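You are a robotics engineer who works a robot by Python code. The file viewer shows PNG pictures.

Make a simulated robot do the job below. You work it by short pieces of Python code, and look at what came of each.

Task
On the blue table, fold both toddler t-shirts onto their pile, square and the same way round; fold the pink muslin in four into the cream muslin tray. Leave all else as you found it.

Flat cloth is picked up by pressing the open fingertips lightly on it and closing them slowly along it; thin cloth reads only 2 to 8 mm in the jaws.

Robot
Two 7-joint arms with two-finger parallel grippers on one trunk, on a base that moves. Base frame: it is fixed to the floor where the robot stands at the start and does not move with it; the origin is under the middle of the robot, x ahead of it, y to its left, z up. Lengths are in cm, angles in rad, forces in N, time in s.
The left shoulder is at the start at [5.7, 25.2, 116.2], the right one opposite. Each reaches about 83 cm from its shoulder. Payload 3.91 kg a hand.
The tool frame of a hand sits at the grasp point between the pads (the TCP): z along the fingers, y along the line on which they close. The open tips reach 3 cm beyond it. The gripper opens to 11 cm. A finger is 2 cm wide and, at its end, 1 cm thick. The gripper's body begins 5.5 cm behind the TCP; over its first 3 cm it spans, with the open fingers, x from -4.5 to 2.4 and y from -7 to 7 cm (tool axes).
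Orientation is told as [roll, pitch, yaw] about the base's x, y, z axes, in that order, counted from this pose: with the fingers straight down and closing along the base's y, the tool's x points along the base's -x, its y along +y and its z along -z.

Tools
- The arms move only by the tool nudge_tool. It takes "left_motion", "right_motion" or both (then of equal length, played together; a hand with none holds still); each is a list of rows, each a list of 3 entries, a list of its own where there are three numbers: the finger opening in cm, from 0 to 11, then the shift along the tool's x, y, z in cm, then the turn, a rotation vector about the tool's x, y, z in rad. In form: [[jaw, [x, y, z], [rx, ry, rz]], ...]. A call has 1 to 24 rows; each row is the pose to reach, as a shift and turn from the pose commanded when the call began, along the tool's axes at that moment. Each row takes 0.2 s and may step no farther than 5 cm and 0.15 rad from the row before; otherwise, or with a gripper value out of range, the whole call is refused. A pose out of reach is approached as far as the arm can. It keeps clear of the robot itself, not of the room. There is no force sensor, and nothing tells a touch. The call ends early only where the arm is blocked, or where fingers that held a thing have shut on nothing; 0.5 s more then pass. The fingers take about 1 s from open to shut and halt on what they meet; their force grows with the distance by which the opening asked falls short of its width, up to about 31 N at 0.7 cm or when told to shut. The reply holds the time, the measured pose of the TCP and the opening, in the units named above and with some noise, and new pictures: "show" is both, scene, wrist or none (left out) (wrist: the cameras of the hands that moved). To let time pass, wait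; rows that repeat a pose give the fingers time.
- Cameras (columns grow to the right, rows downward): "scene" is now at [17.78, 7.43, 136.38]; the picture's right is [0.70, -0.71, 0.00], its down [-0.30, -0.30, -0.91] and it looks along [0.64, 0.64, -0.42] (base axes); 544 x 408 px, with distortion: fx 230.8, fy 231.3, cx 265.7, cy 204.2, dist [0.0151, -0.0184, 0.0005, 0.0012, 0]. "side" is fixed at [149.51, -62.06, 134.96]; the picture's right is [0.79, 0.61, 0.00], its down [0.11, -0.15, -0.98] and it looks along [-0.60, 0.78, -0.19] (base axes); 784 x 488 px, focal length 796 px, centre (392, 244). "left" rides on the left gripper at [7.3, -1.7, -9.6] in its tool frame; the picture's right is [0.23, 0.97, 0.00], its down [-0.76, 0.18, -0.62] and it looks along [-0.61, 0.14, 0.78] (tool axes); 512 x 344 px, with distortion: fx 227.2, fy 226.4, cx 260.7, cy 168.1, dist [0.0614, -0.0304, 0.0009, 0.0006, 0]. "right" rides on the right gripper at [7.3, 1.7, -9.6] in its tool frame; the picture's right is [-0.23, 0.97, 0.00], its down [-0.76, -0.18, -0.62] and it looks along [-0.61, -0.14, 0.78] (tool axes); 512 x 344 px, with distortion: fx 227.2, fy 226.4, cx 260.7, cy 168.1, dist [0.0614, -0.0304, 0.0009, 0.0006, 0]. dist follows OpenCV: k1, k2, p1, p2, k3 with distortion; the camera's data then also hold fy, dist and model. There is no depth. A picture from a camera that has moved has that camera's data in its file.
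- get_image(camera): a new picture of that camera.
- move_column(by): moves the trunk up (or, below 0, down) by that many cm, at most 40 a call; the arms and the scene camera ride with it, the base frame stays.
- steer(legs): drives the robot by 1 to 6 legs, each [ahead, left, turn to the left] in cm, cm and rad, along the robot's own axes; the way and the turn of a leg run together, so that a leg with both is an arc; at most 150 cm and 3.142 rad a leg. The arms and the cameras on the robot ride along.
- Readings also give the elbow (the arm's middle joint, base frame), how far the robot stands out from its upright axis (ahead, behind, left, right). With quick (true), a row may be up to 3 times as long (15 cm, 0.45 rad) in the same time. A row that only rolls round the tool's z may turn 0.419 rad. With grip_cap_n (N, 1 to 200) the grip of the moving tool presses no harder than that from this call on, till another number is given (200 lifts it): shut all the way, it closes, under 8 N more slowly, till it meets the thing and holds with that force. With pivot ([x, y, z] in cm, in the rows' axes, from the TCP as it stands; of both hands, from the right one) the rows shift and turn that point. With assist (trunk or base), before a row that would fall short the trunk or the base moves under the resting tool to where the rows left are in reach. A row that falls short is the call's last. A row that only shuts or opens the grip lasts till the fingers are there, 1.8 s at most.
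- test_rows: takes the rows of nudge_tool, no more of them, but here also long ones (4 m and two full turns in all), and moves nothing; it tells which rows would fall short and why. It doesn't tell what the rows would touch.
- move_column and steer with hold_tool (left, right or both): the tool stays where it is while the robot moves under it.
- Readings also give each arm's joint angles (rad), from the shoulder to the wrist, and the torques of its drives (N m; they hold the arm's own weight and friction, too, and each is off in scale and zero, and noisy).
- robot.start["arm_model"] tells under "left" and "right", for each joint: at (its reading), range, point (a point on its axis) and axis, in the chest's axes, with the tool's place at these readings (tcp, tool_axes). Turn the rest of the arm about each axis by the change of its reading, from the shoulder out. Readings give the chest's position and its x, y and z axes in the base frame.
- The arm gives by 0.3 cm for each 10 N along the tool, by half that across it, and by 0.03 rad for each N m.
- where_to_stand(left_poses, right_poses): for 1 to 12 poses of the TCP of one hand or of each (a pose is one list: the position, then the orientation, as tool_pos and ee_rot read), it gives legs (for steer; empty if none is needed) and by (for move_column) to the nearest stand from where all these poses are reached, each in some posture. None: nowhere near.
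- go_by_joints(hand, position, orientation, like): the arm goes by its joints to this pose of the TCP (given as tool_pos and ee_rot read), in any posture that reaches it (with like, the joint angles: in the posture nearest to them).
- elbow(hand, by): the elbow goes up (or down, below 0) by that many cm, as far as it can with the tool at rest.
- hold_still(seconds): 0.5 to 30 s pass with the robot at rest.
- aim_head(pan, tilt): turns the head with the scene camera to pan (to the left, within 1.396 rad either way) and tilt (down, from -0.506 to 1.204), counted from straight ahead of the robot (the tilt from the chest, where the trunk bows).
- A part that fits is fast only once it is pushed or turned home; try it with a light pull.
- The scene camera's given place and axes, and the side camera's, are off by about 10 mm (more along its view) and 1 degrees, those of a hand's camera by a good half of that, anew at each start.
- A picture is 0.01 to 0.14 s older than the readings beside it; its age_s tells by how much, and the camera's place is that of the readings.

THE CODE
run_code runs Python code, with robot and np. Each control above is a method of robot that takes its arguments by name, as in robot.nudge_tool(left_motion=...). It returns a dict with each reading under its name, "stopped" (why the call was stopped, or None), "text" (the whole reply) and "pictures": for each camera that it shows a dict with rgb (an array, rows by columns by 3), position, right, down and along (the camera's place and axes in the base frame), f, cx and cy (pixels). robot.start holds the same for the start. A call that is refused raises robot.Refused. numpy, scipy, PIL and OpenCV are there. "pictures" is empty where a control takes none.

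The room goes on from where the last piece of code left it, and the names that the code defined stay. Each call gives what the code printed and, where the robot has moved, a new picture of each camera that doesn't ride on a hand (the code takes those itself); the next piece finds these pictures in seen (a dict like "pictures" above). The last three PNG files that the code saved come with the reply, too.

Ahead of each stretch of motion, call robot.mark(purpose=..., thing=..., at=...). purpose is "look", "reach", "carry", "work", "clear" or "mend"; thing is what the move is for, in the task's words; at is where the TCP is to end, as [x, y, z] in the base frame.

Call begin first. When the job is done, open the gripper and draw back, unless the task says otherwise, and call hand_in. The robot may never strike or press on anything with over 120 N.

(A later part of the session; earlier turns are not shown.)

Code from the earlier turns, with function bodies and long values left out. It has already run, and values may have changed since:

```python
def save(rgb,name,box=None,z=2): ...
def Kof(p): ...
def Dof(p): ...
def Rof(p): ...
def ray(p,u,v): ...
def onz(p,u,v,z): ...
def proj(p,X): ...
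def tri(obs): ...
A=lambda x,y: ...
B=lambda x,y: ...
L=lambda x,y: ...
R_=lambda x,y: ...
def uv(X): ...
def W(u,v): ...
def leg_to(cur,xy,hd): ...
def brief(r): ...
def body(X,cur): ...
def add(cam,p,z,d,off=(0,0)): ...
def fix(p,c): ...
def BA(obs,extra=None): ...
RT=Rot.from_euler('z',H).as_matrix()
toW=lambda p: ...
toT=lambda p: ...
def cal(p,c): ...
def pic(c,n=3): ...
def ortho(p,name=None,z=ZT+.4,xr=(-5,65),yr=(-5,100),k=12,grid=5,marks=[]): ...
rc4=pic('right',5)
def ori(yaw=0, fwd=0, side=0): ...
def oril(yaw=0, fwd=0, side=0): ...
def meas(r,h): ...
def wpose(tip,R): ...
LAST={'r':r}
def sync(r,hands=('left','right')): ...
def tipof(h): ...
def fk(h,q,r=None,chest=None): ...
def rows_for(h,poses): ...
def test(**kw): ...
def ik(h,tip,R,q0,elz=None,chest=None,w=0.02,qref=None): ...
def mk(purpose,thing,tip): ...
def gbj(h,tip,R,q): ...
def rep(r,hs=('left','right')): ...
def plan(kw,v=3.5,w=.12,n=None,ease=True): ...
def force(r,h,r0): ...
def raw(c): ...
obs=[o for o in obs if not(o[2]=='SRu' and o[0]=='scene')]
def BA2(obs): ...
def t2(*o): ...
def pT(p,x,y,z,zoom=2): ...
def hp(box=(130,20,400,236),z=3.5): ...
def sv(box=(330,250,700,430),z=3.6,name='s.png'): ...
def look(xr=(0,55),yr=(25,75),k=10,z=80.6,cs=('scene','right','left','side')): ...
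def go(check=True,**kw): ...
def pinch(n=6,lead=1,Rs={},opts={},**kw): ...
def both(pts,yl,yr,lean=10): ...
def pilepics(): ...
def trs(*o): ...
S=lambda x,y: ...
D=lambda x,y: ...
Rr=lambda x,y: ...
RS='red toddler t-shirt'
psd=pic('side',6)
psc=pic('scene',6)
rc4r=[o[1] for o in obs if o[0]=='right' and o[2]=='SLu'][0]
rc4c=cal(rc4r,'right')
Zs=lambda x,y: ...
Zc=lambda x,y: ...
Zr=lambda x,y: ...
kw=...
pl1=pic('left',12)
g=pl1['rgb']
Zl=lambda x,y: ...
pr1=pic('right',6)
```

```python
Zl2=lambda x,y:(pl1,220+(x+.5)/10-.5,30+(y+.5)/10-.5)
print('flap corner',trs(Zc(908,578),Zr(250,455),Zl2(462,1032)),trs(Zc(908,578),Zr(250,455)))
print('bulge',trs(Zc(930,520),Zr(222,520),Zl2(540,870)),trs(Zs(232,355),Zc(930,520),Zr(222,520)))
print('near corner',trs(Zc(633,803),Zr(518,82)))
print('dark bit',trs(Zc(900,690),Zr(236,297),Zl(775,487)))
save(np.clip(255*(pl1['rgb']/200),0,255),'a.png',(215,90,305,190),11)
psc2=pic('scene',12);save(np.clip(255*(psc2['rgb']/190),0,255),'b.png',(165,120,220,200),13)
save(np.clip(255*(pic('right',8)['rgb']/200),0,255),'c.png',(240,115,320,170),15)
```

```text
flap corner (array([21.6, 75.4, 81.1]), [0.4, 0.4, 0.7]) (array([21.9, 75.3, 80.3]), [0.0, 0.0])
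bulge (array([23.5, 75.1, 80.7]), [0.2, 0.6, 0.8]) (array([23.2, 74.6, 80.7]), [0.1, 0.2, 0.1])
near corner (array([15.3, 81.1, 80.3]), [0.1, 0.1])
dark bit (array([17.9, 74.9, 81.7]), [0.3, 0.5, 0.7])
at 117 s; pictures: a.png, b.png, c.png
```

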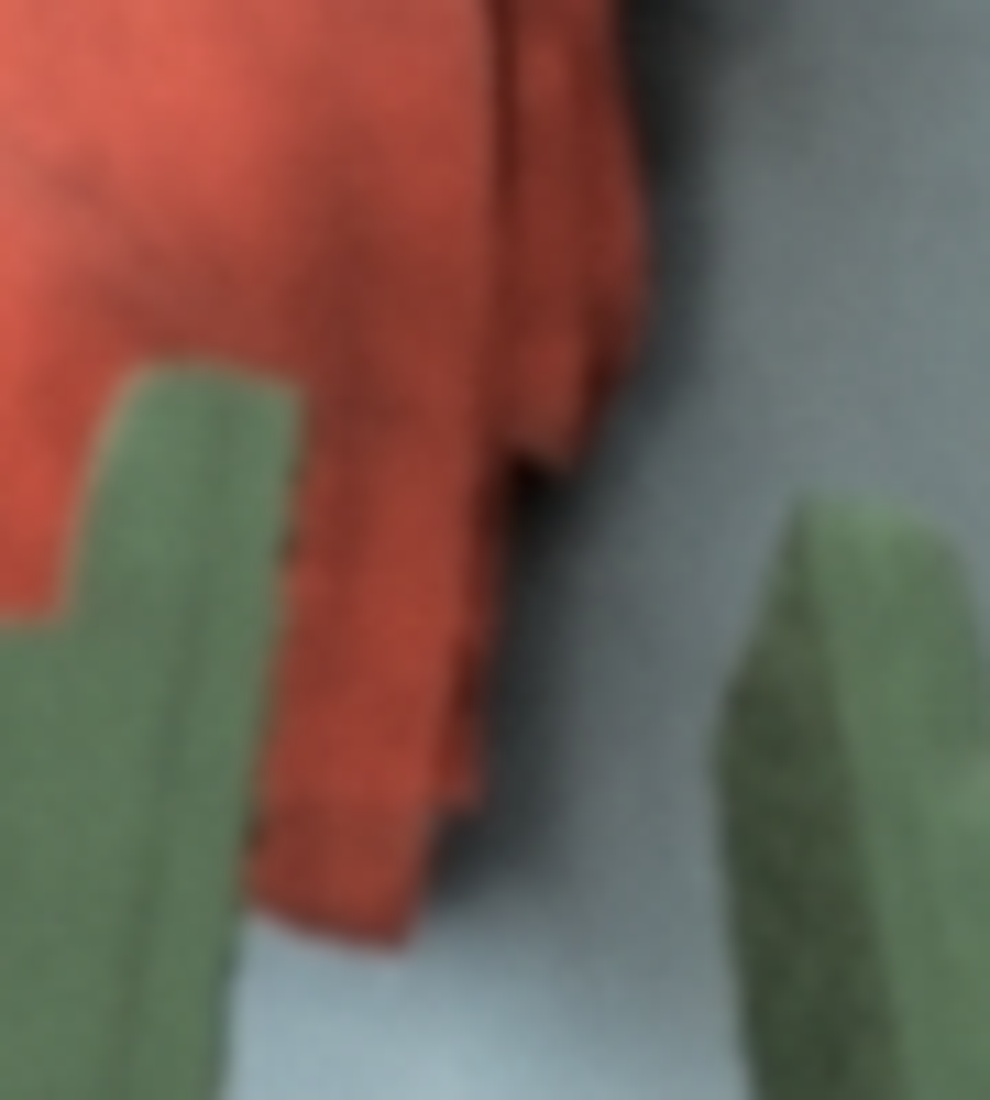

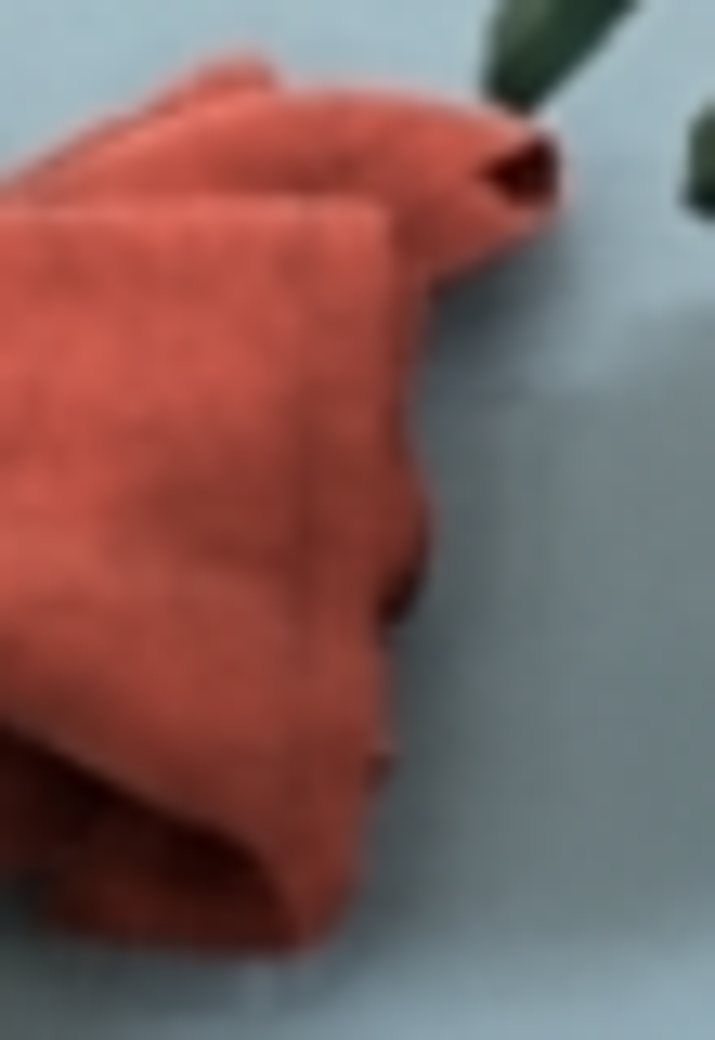

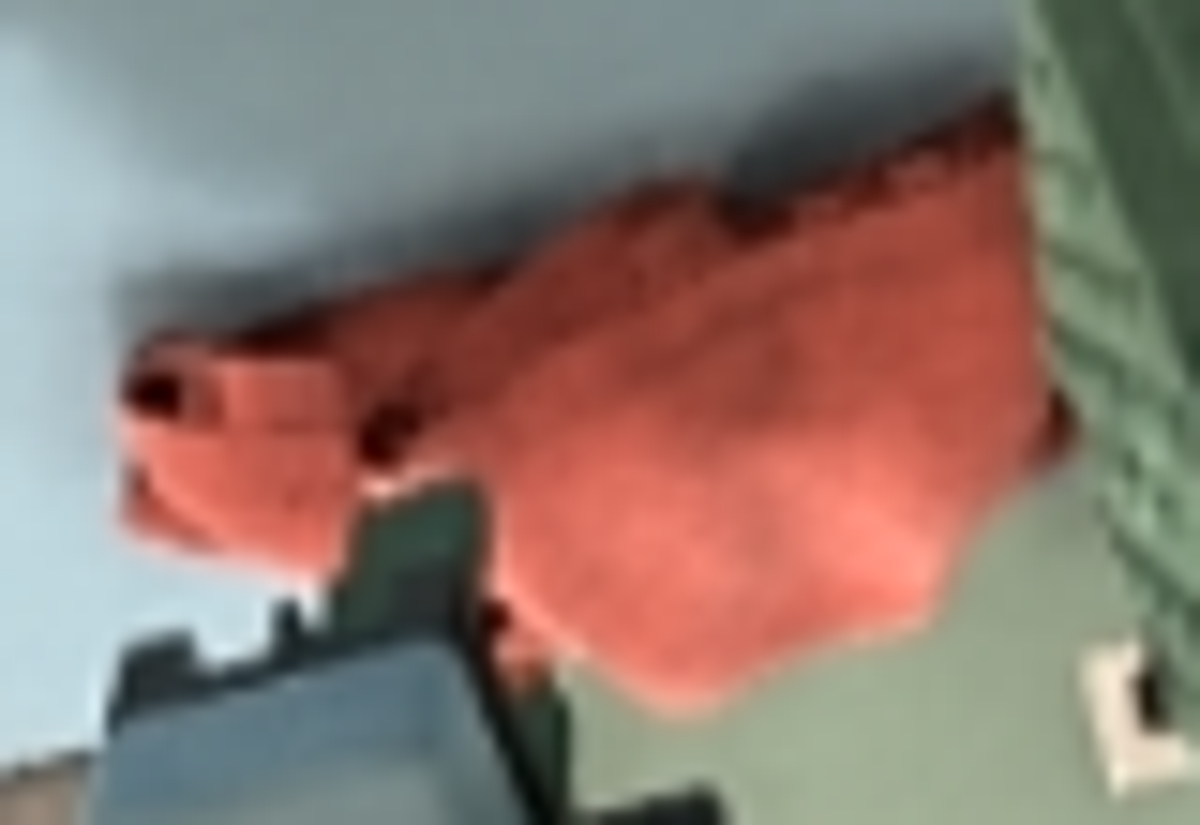

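```python
r=go(v=2.5,left=[((24,71.3,85),ori(-180,0,47),2.4),((23.3,72.8,82.6),ori(-180,0,48),2.2)])
pl2=pic('left',12);save(np.clip(255*(pl2['rgb']/200),0,255),'a.png',(170,30,350,200),6.5)
psc2=pic('scene',12);save(np.clip(255*(psc2['rgb']/190),0,255),'b.png',(165,120,240,200),12)
save(255*(pic('side',6)['rgb']/255)**.7,'c.png',(620,335,700,395),14)
```

```text
left tip [23.31 72.88 82.58] err [ 0.01  0.08 -0.02] rot [ 0.    -0.005 -0.   ] jaw 2.3 q [ 1.94  0.02 -2.12  1.22  1.42 -1.82 -1.91] elb [ 11.  80. 113.]
t 117.9 stopped None ["left joints allow a turn about the tool's z of: [1.047, -4.887]"]
at 118 s; pictures: scene, side, a.png, b.png, c.png
```

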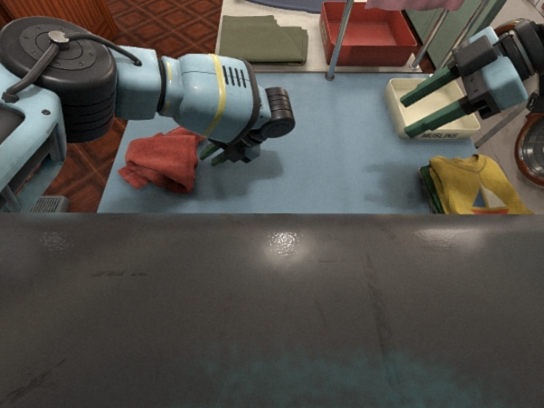

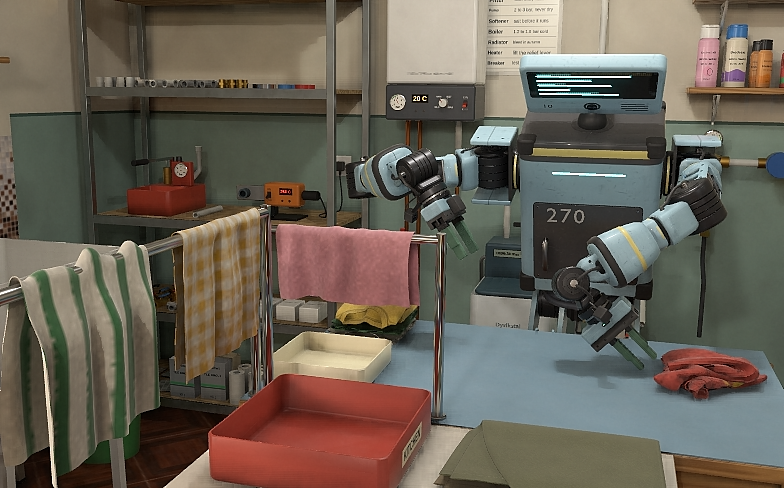

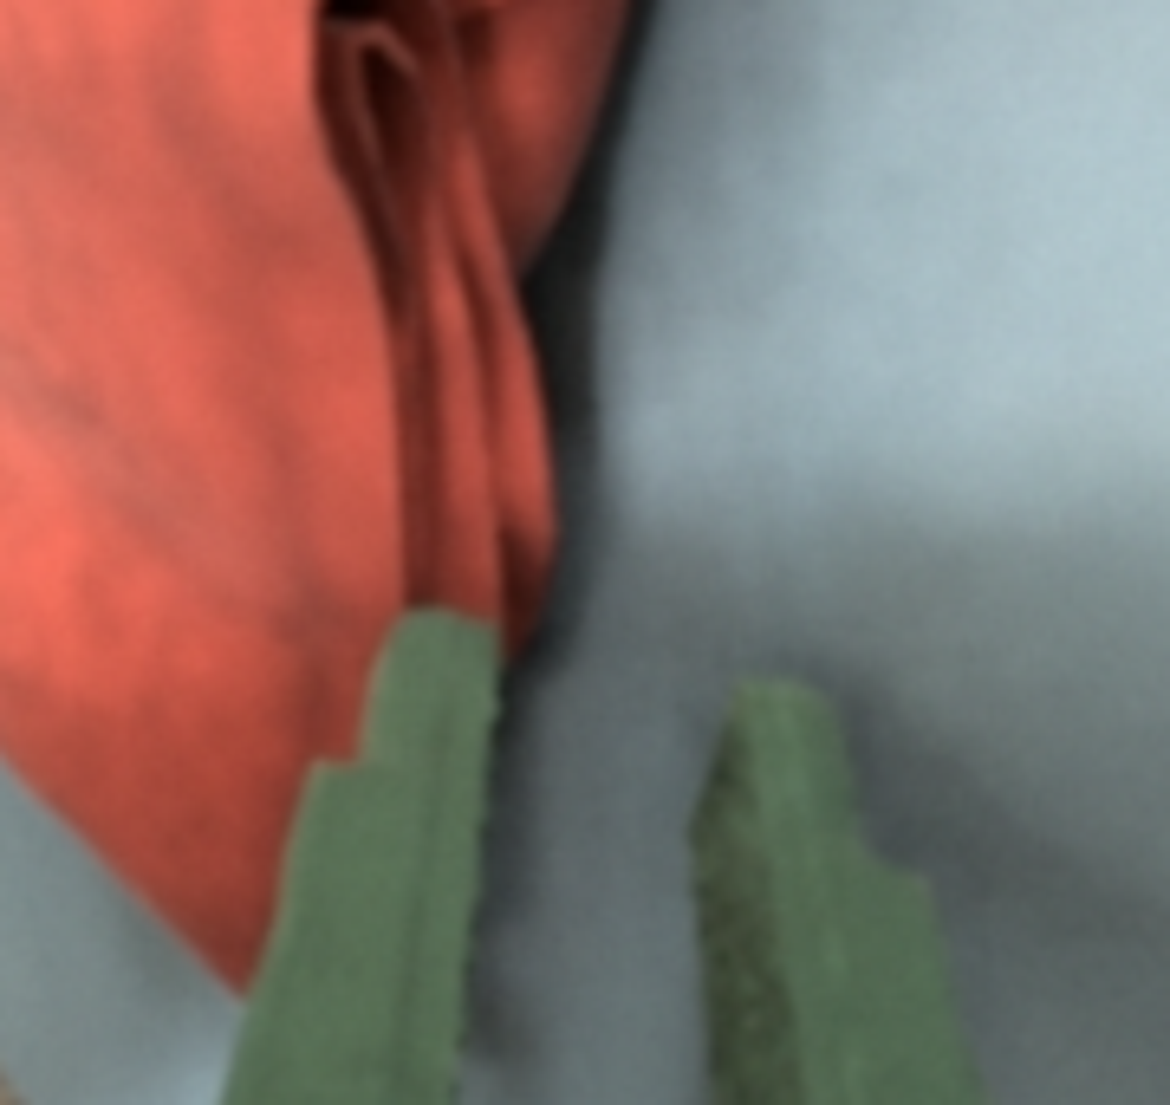

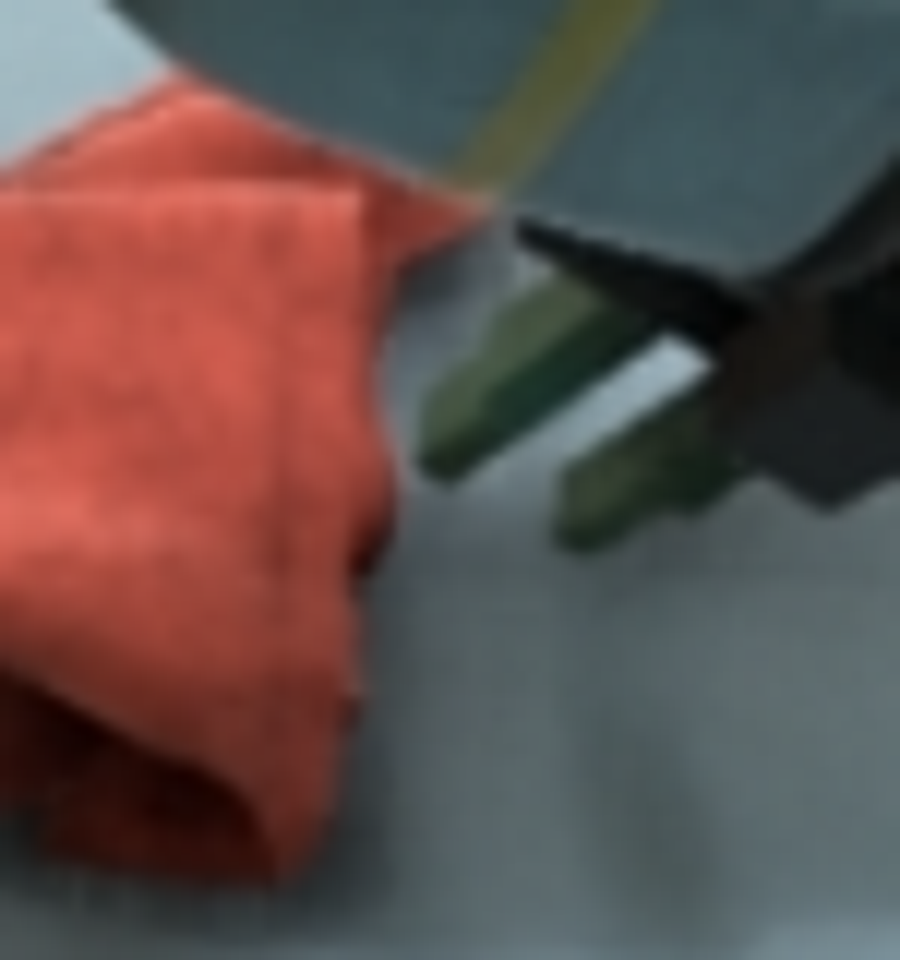

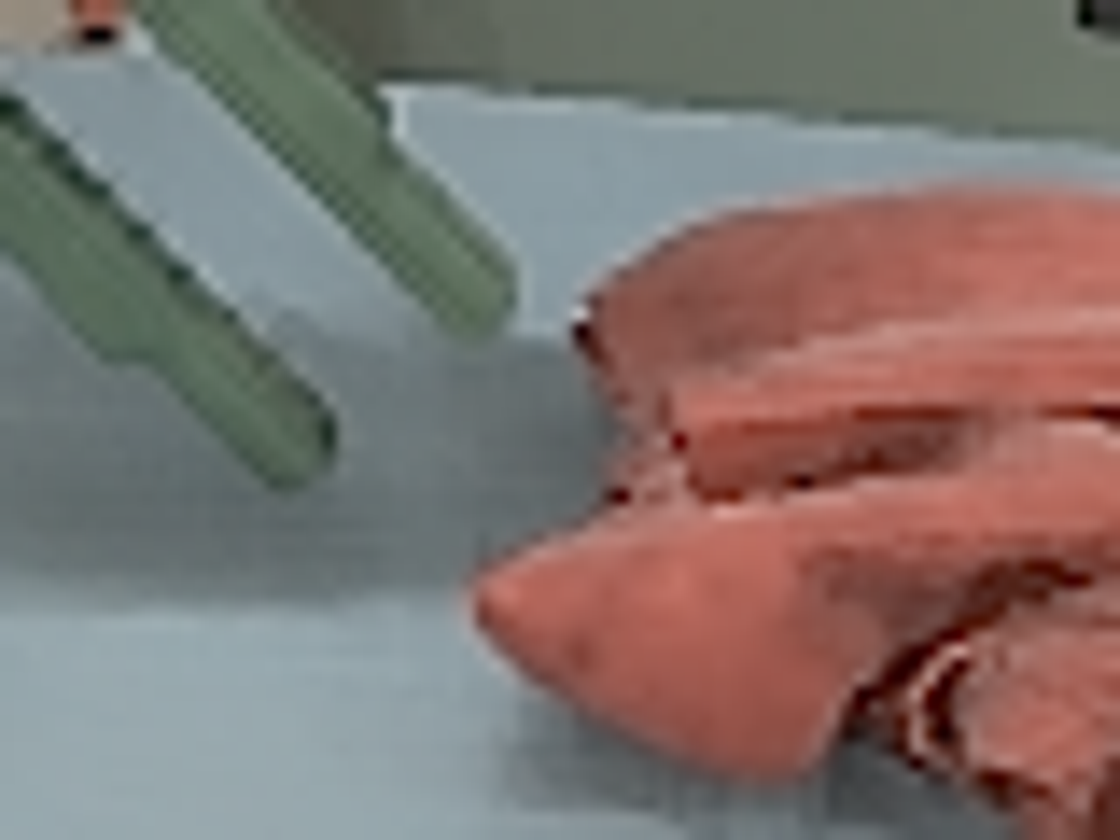

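```python
Zl3=lambda x,y:(pl2,170+(x+.5)/6.5-.5,30+(y+.5)/6.5-.5)
def curve_match(pa,pb):
    out=[]
    pa=np.array(pa,float)
    pts=np.concatenate([np.linspace(pa[i],pa[i+1],30) for i in range(len(pa)-1)])
    for b in pb:
        best=None
        for a in pts:
            o1,d1=ray(*Zl2(*a));o2,d2=ray(*Zl3(*b));n=np.cross(d1,d2);e=abs((o2-o1)@n)/np.linalg.norm(n)
            if best is None or e<best[0]:best=(e,a)
        out.append(trs(Zl2(*best[1]),Zl3(*b))[0])
    return out
print('lower',curve_match([(480,480),(515,650),(535,800),(540,870),(525,940),(465,1030)],[(525,290),(548,420),(555,540),(535,630)]))
print('upper',curve_match([(450,500),(475,700),(488,870),(470,1020)],[(470,320),(492,450),(498,580)]))
print('top',curve_match([(380,450),(398,650),(402,800),(398,1000),(385,1100)],[(385,300),(398,430),(402,560)]))
print('inner loop',trs(Zl2(420,425),Zl3(378,28)))
```

```text
lower [array([25.9, 77.1, 81. ]), array([24.7, 76.6, 80.7]), array([23.5, 76. , 80.8]), array([22. , 76.3, 80.4])]
upper [array([25.8, 76.7, 82. ]), array([24.5, 76.5, 81.6]), array([23. , 76.1, 81.5])]
top [array([26. , 76.8, 83.1]), array([24.8, 76.6, 82.9]), array([23.4, 76.2, 82.8])]
inner loop (array([28.3, 76.5, 83.7]), [0.1, 0.1])
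at 118 s; pictures: none, as the robot has not moved
```

```python
RA=ori(-180,0,52)
r=go(n=[4,4],left=[((23.2,74.3,81.15),RA,.7),((23.2,76.3,81.05),RA,.7)])
pl3=pic('left',8);save(np.clip(255*(pl3['rgb']/200),0,255),'a.png',(170,30,350,200),6.5)
```

```text
left tip [23.13 75.91 81.39] err [-0.07 -0.39  0.34] rot [-0.002 -0.002 -0.   ] jaw 0.67 q [ 1.91  0.05 -2.17  1.23  1.38 -1.83 -1.91] elb [ 10.  81. 112.]
t 120.0 stopped None ["left joints allow a turn about the tool's z of: [1.047, -4.887]"]
at 120 s; pictures: scene, side, a.png
```

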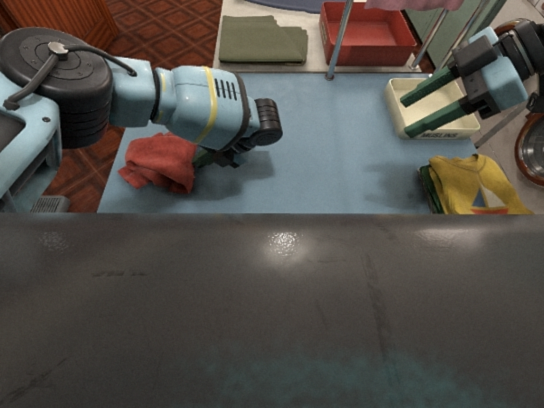

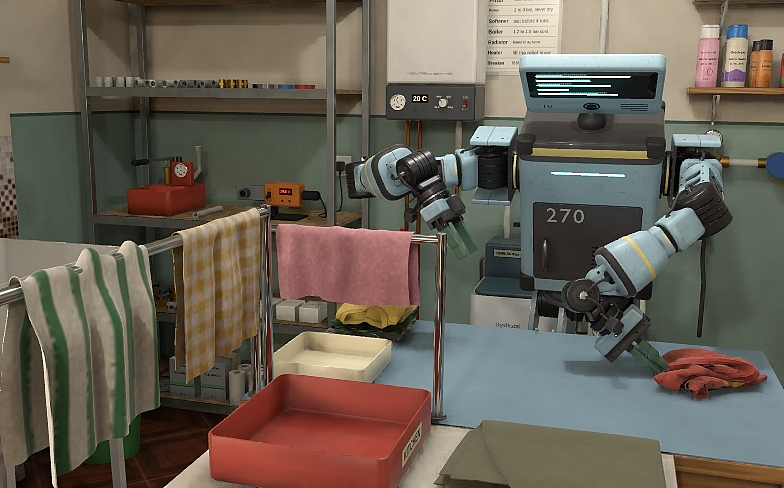

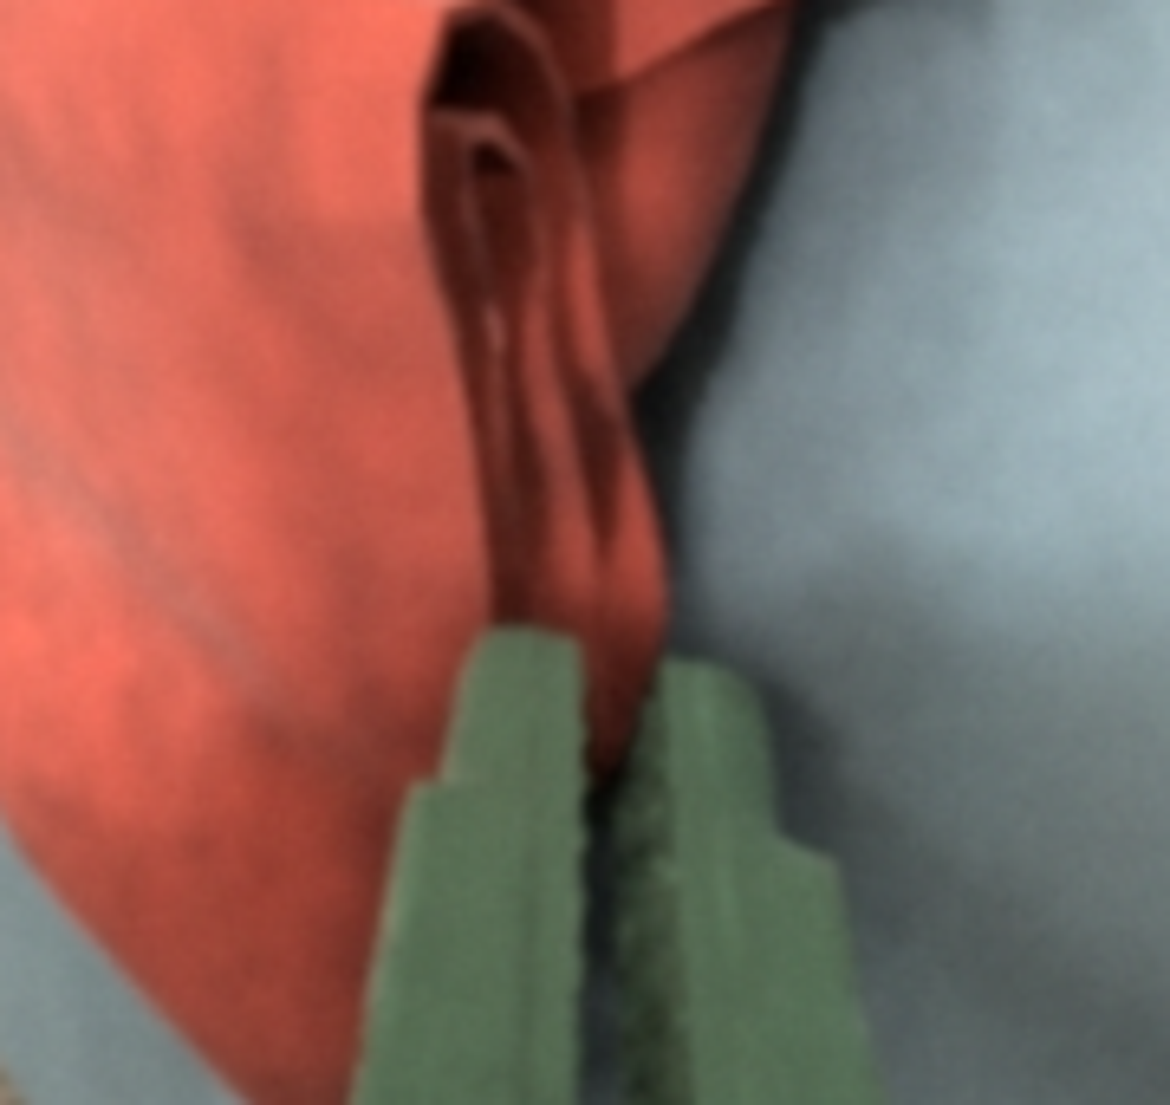

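```python
r=go(n=[2,4],ease=False,left=[((23.2,76.9,81.3),RA,.7),((23.2,78.2,81.66),RA,1.6)])
pl3=pic('left',8);save(np.clip(255*(pl3['rgb']/200),0,255),'a.png',(170,30,350,200),6.5)
save(np.clip(255*(pic('scene',8)['rgb']/190),0,255),'b.png',(150,120,240,200),10)
```

```text
left tip [23.14 78.33 81.73] err [-0.06  0.13  0.07] rot [-0.004  0.002 -0.   ] jaw 1.57 q [ 1.93  0.12 -2.17  1.3   1.37 -1.82 -1.91] elb [ 11.  83. 112.]
t 121.7 stopped None ["left joints allow a turn about the tool's z of: [1.047, -4.887]"]
at 122 s; pictures: scene, side, a.png, b.png
```

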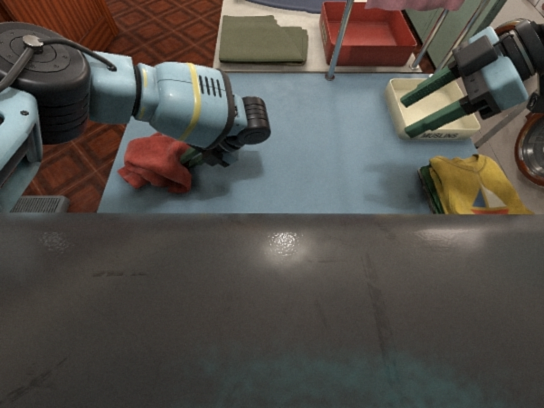

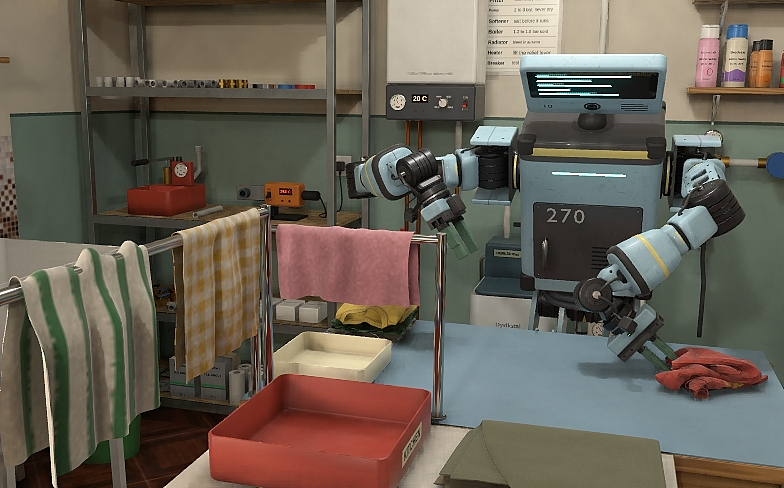

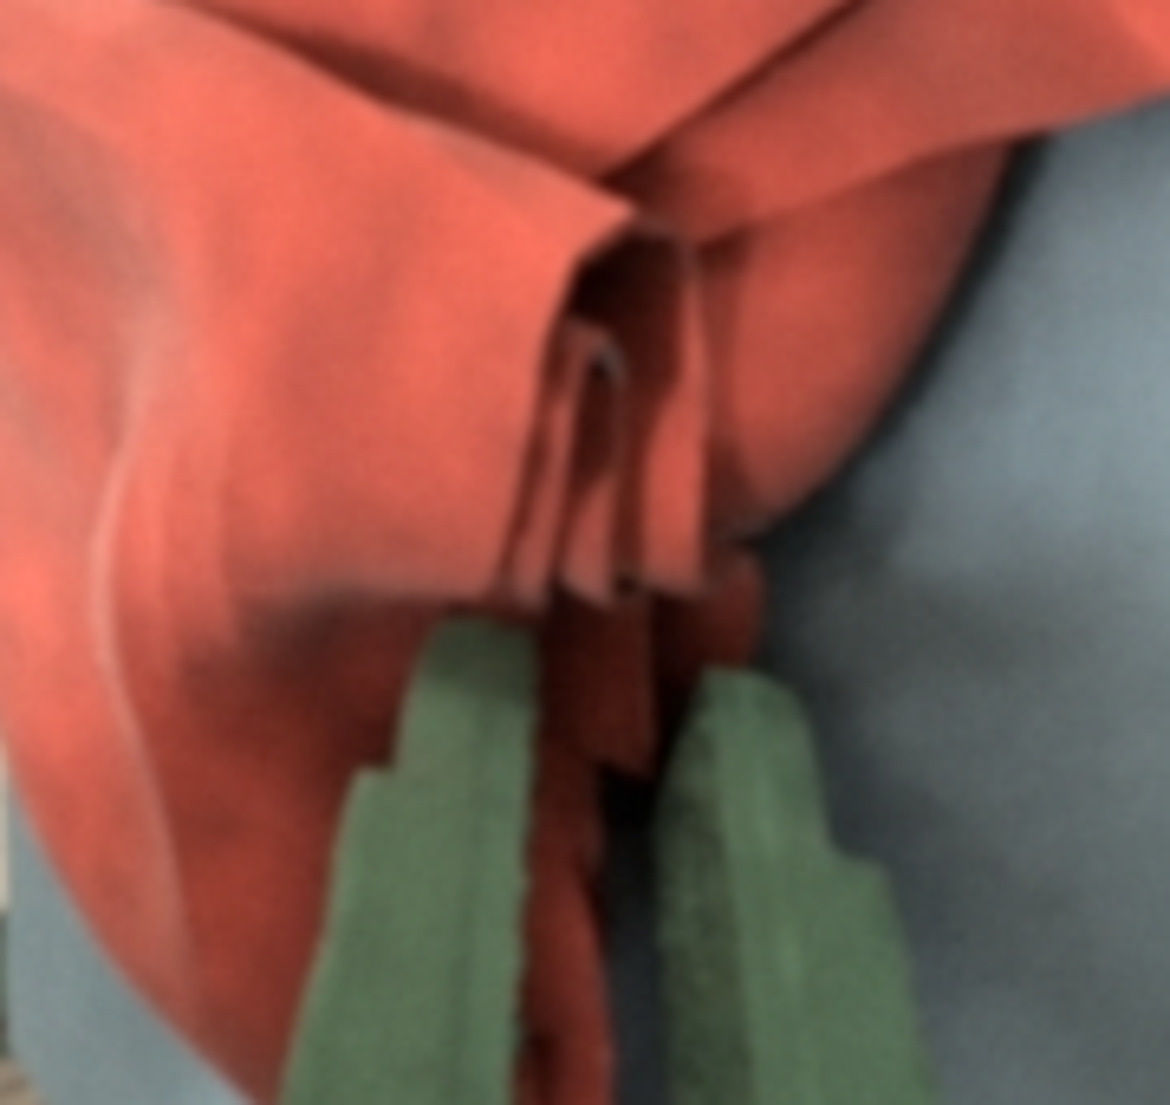

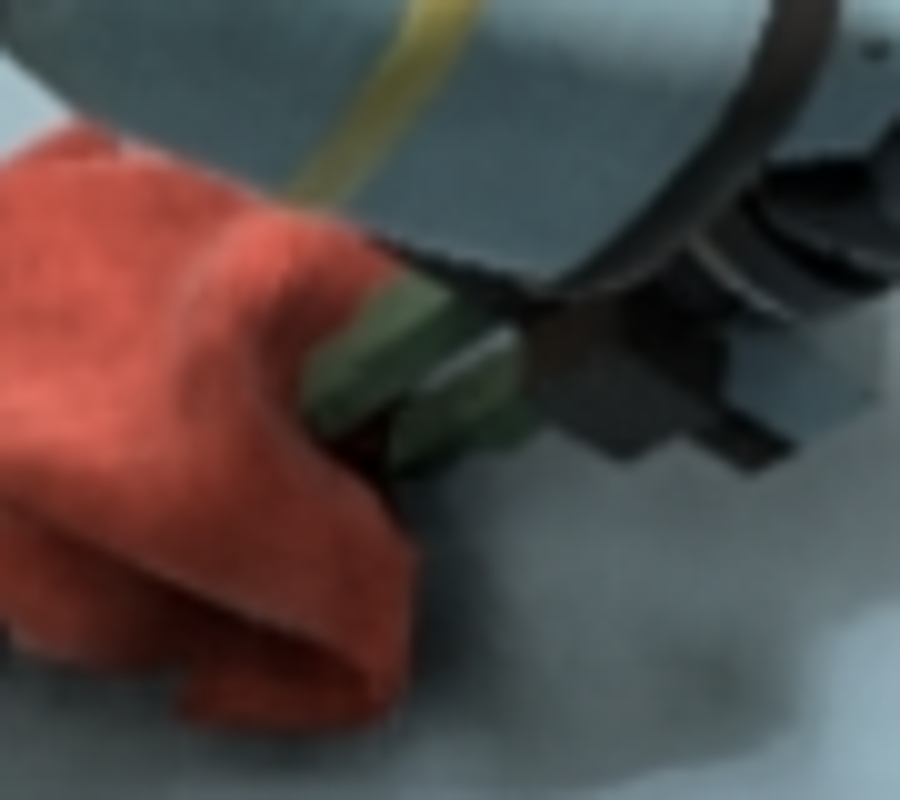

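```python
def toolray(h,p,u,v):
    P_,R=meas(LAST['r'],h);o,d=ray(p,u,v);return R.T@(toT(o)-P_),R.T@(RT.T@d)
for nm,(x,y),xs in (('corner',(650,775),(-1.5,-1,-.5)),('edge',(652,620),(.5,1,1.5)),('lowtipfar',(705,668),(1,)),('lowtipnear',(658,820),(-1,)),('uptip',(538,622),(1,)),('lowlayer',(760,600),(1,1.5,2))):
    o,d=toolray('left',pl3,170+x/6.5-.5,30+y/6.5-.5);print(nm,[(o+d*(xx-o[0])/d[0]).round(2) for xx in xs])
save(np.clip(255*(pic('left',20)['rgb']/130)**.8,0,255),'a.png',(235,100,305,180),13)
save(np.clip(255*(pic('right',10)['rgb']/200),0,255),'c.png',(235,110,320,170),13)
```

```text
corner [array([-1.5 ,  0.79,  4.59]), array([-1.  ,  0.65,  3.81]), array([-0.5 ,  0.5 ,  3.04])]
edge [array([0.5 , 0.3 , 4.47]), array([1.  , 0.15, 3.49]), array([ 1.5, -0. ,  2.5])]
lowtipfar [array([1.  , 0.65, 2.74])]
lowtipnear [array([-1.  ,  0.72,  2.99])]
uptip [array([ 1.  , -0.98,  2.96])]
lowlayer [array([1.  , 1.33, 4.44]), array([1.5 , 1.1 , 3.38]), array([2.  , 0.86, 2.33])]
at 122 s; pictures: a.png, c.png
```

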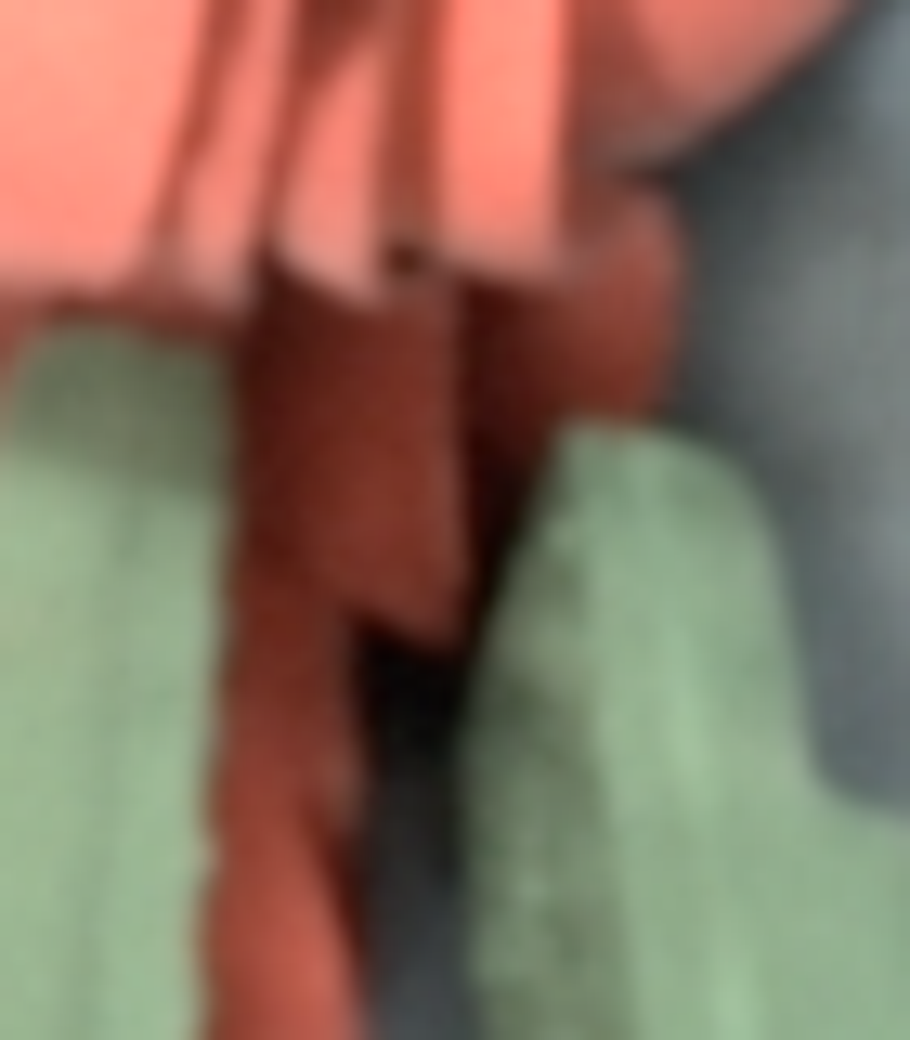

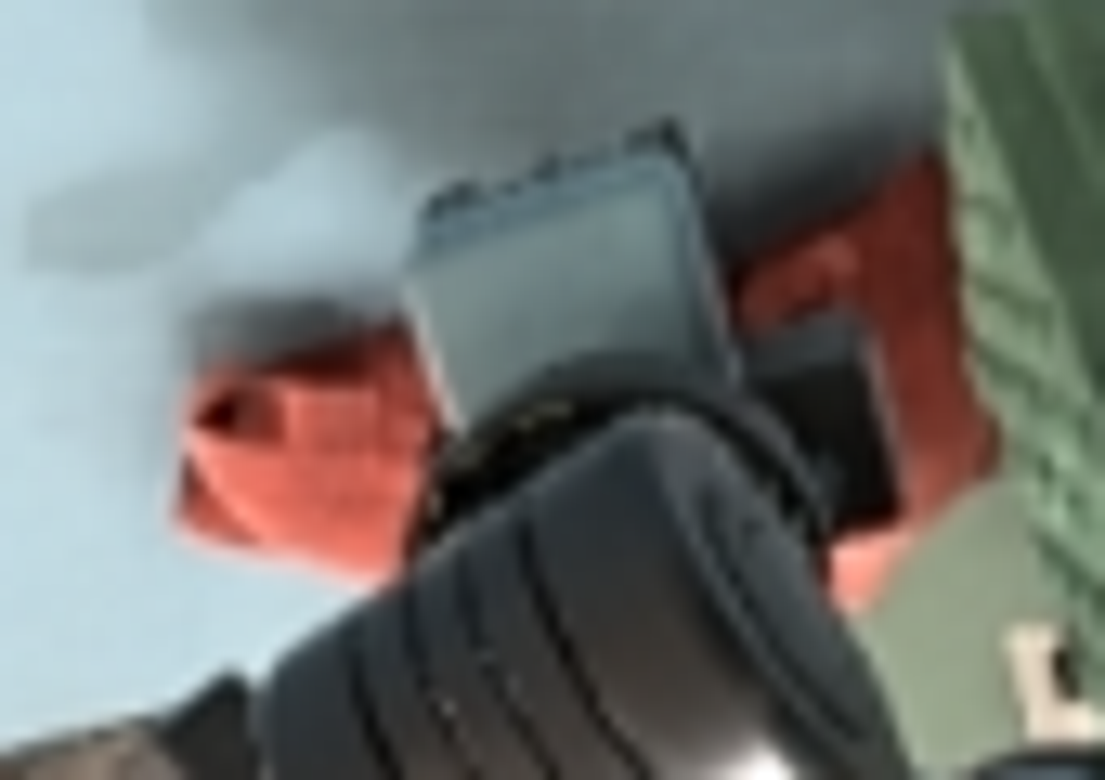

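```python
mk('mend',RS,(24.5,74,82.8))
r=go(n=[2,2],ease=False,left=[((23.2,75.8,81.9),RA,1.6),((24.5,73.8,82.9),ori(-180,0,48),2.8)])
pl4=pic('left',12);save(np.clip(255*(pl4['rgb']/200)**.9,0,255),'a.png',(170,30,350,200),6.5)
save(np.clip(255*(pic('scene',8)['rgb']/190),0,255),'b.png',(150,120,240,200),10)
```

```text
left tip [24.47 73.84 82.91] err [-0.03  0.04  0.01] rot [ 0.     0.004 -0.   ] jaw 2.83 q [ 1.94  0.03 -2.12  1.18  1.41 -1.82 -1.96] elb [ 11.  80. 113.]
t 123.0 stopped None ["left joints allow a turn about the tool's z of: [1.047, -4.887]"]
at 123 s; pictures: scene, side, a.png, b.png
```

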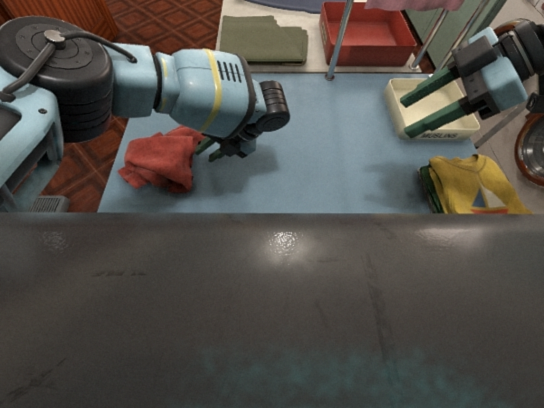

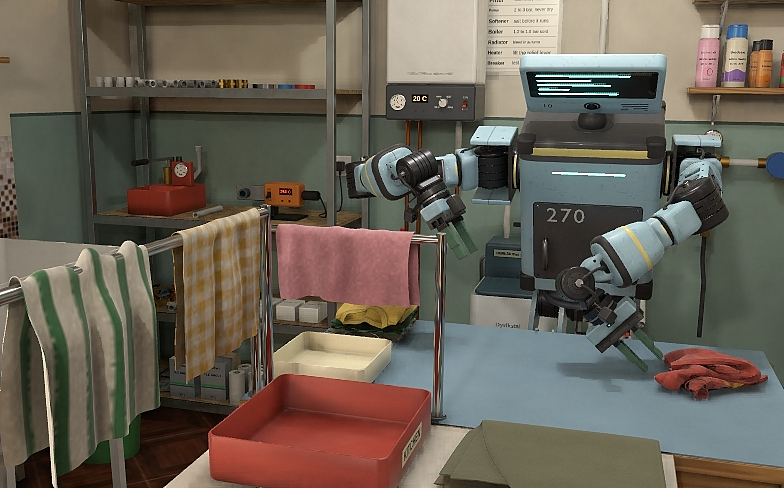

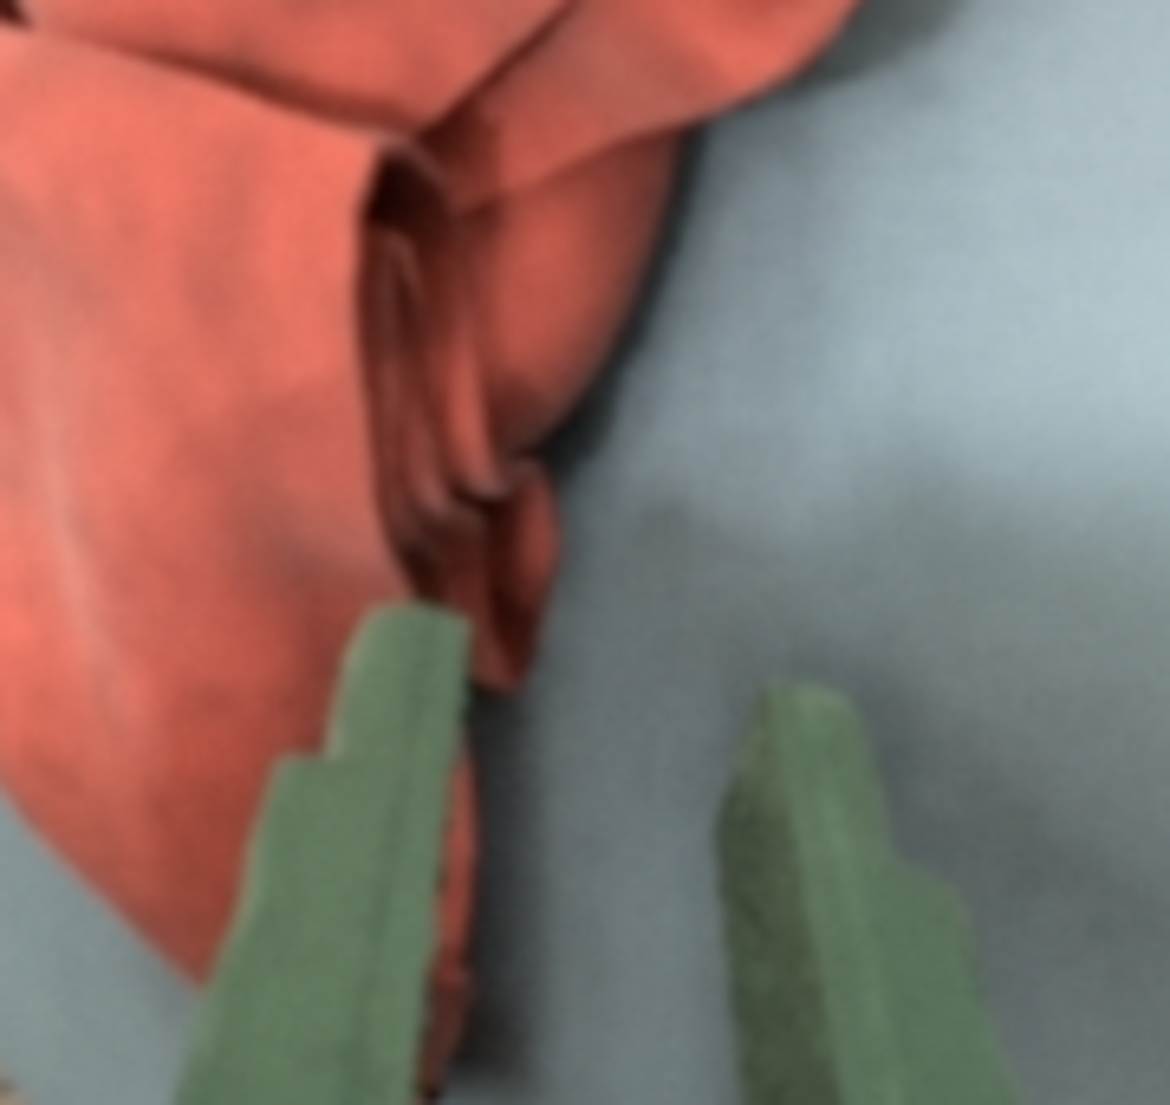

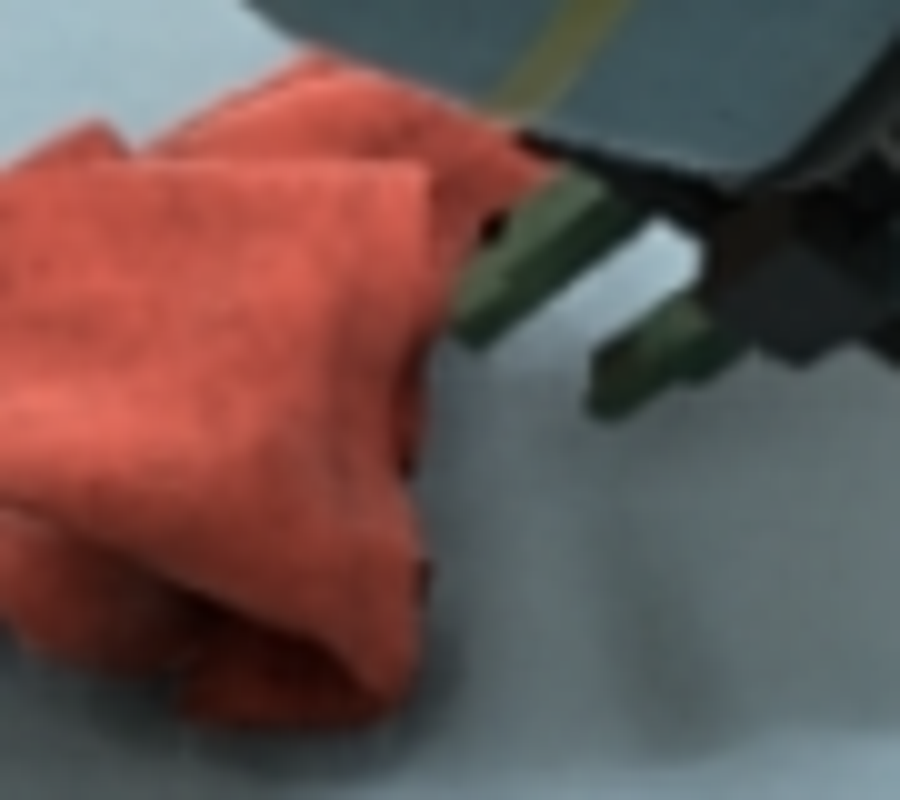

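```python
mk('reach',RS,(26,78,82.2))
R1=ori(-180,0,12)
r=go(v=2.5,left=[((25.3,75.3,86),ori(-180,0,30),3.6),((26,78,86),R1,3.6),((26,78,82.3),R1,3.6)])
save(np.clip(255*(pic('left',8)['rgb']/200)**.9,0,255),'a.png',(150,30,370,200),5)
```

```text
left tip [26.02 78.12 82.33] err [0.02 0.12 0.03] rot [-0.001  0.002 -0.002] jaw 3.53 q [ 1.96  0.52 -1.91  1.5   1.46 -1.4  -2.12] elb [  8.  96. 114.]
t 124.9 stopped None ["left joints allow a turn about the tool's z of: [0.873, -5.061]"]
at 125 s; pictures: scene, side, a.png
```

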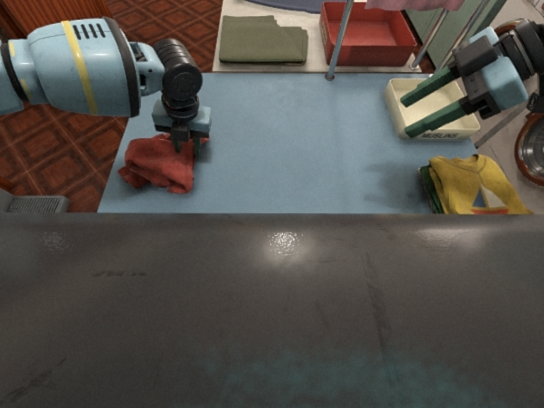

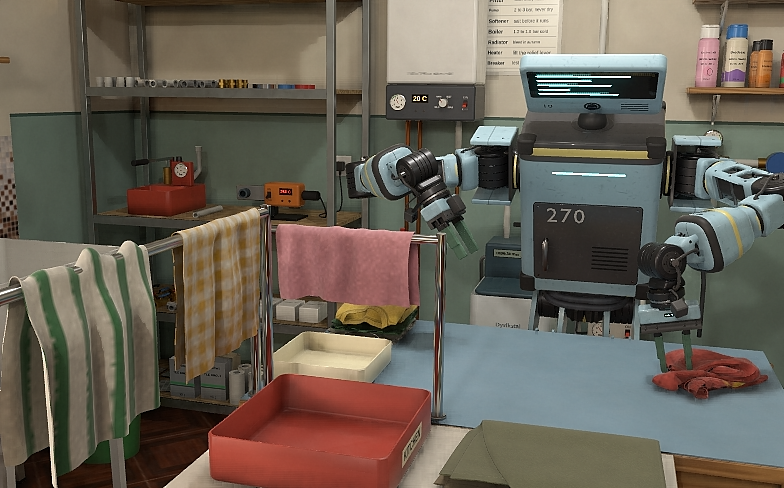

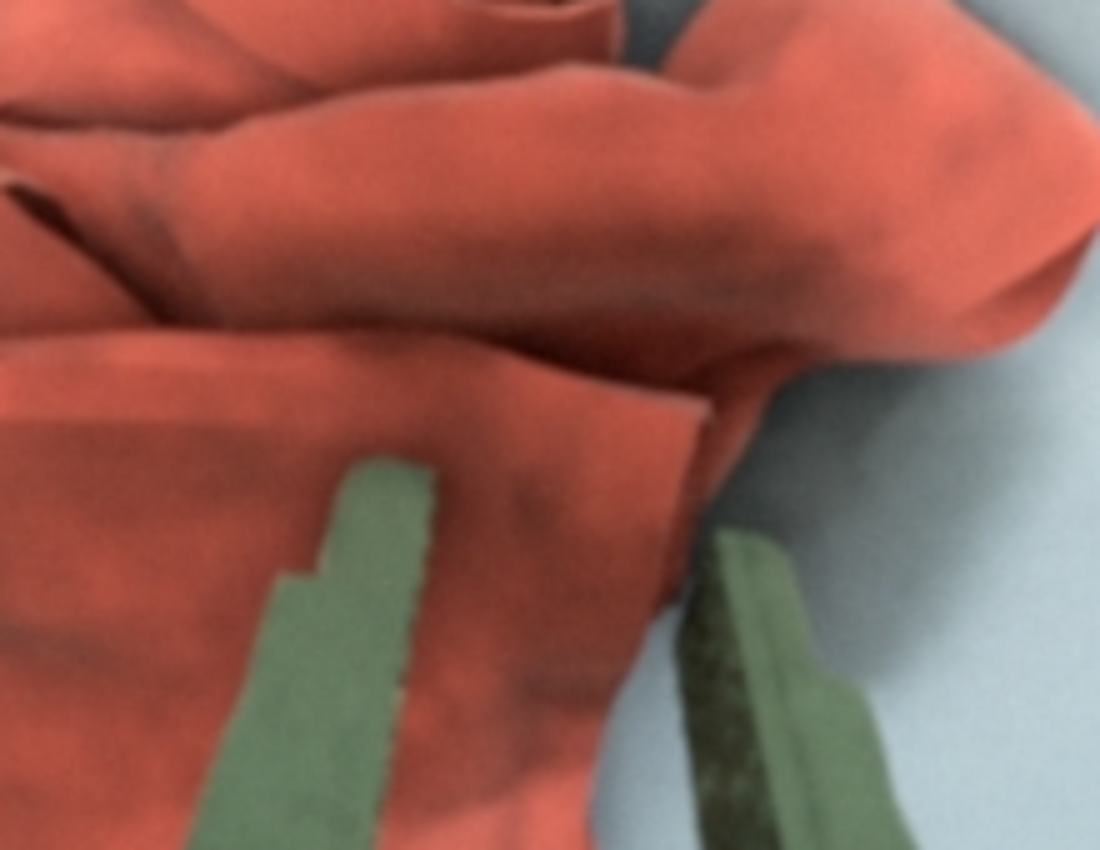

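```python
mk('work',RS,(26,79,81.9))
r=pinch(left=(26,79.0,81.9))
save(np.clip(255*(pic('left',8)['rgb']/200)**.9,0,255),'a.png',(150,30,370,200),5)
```

```text
left tip [25.99 79.07 81.93] err [-0.01  0.07  0.03] rot [-0.     0.    -0.002] jaw 0.81 q [ 1.96  0.54 -1.91  1.5   1.45 -1.39 -2.13] elb [  7.  97. 114.]
t 126.7 stopped None ["left joints allow a turn about the tool's z of: [0.873, -5.236]"]
at 127 s; pictures: scene, side, a.png
```

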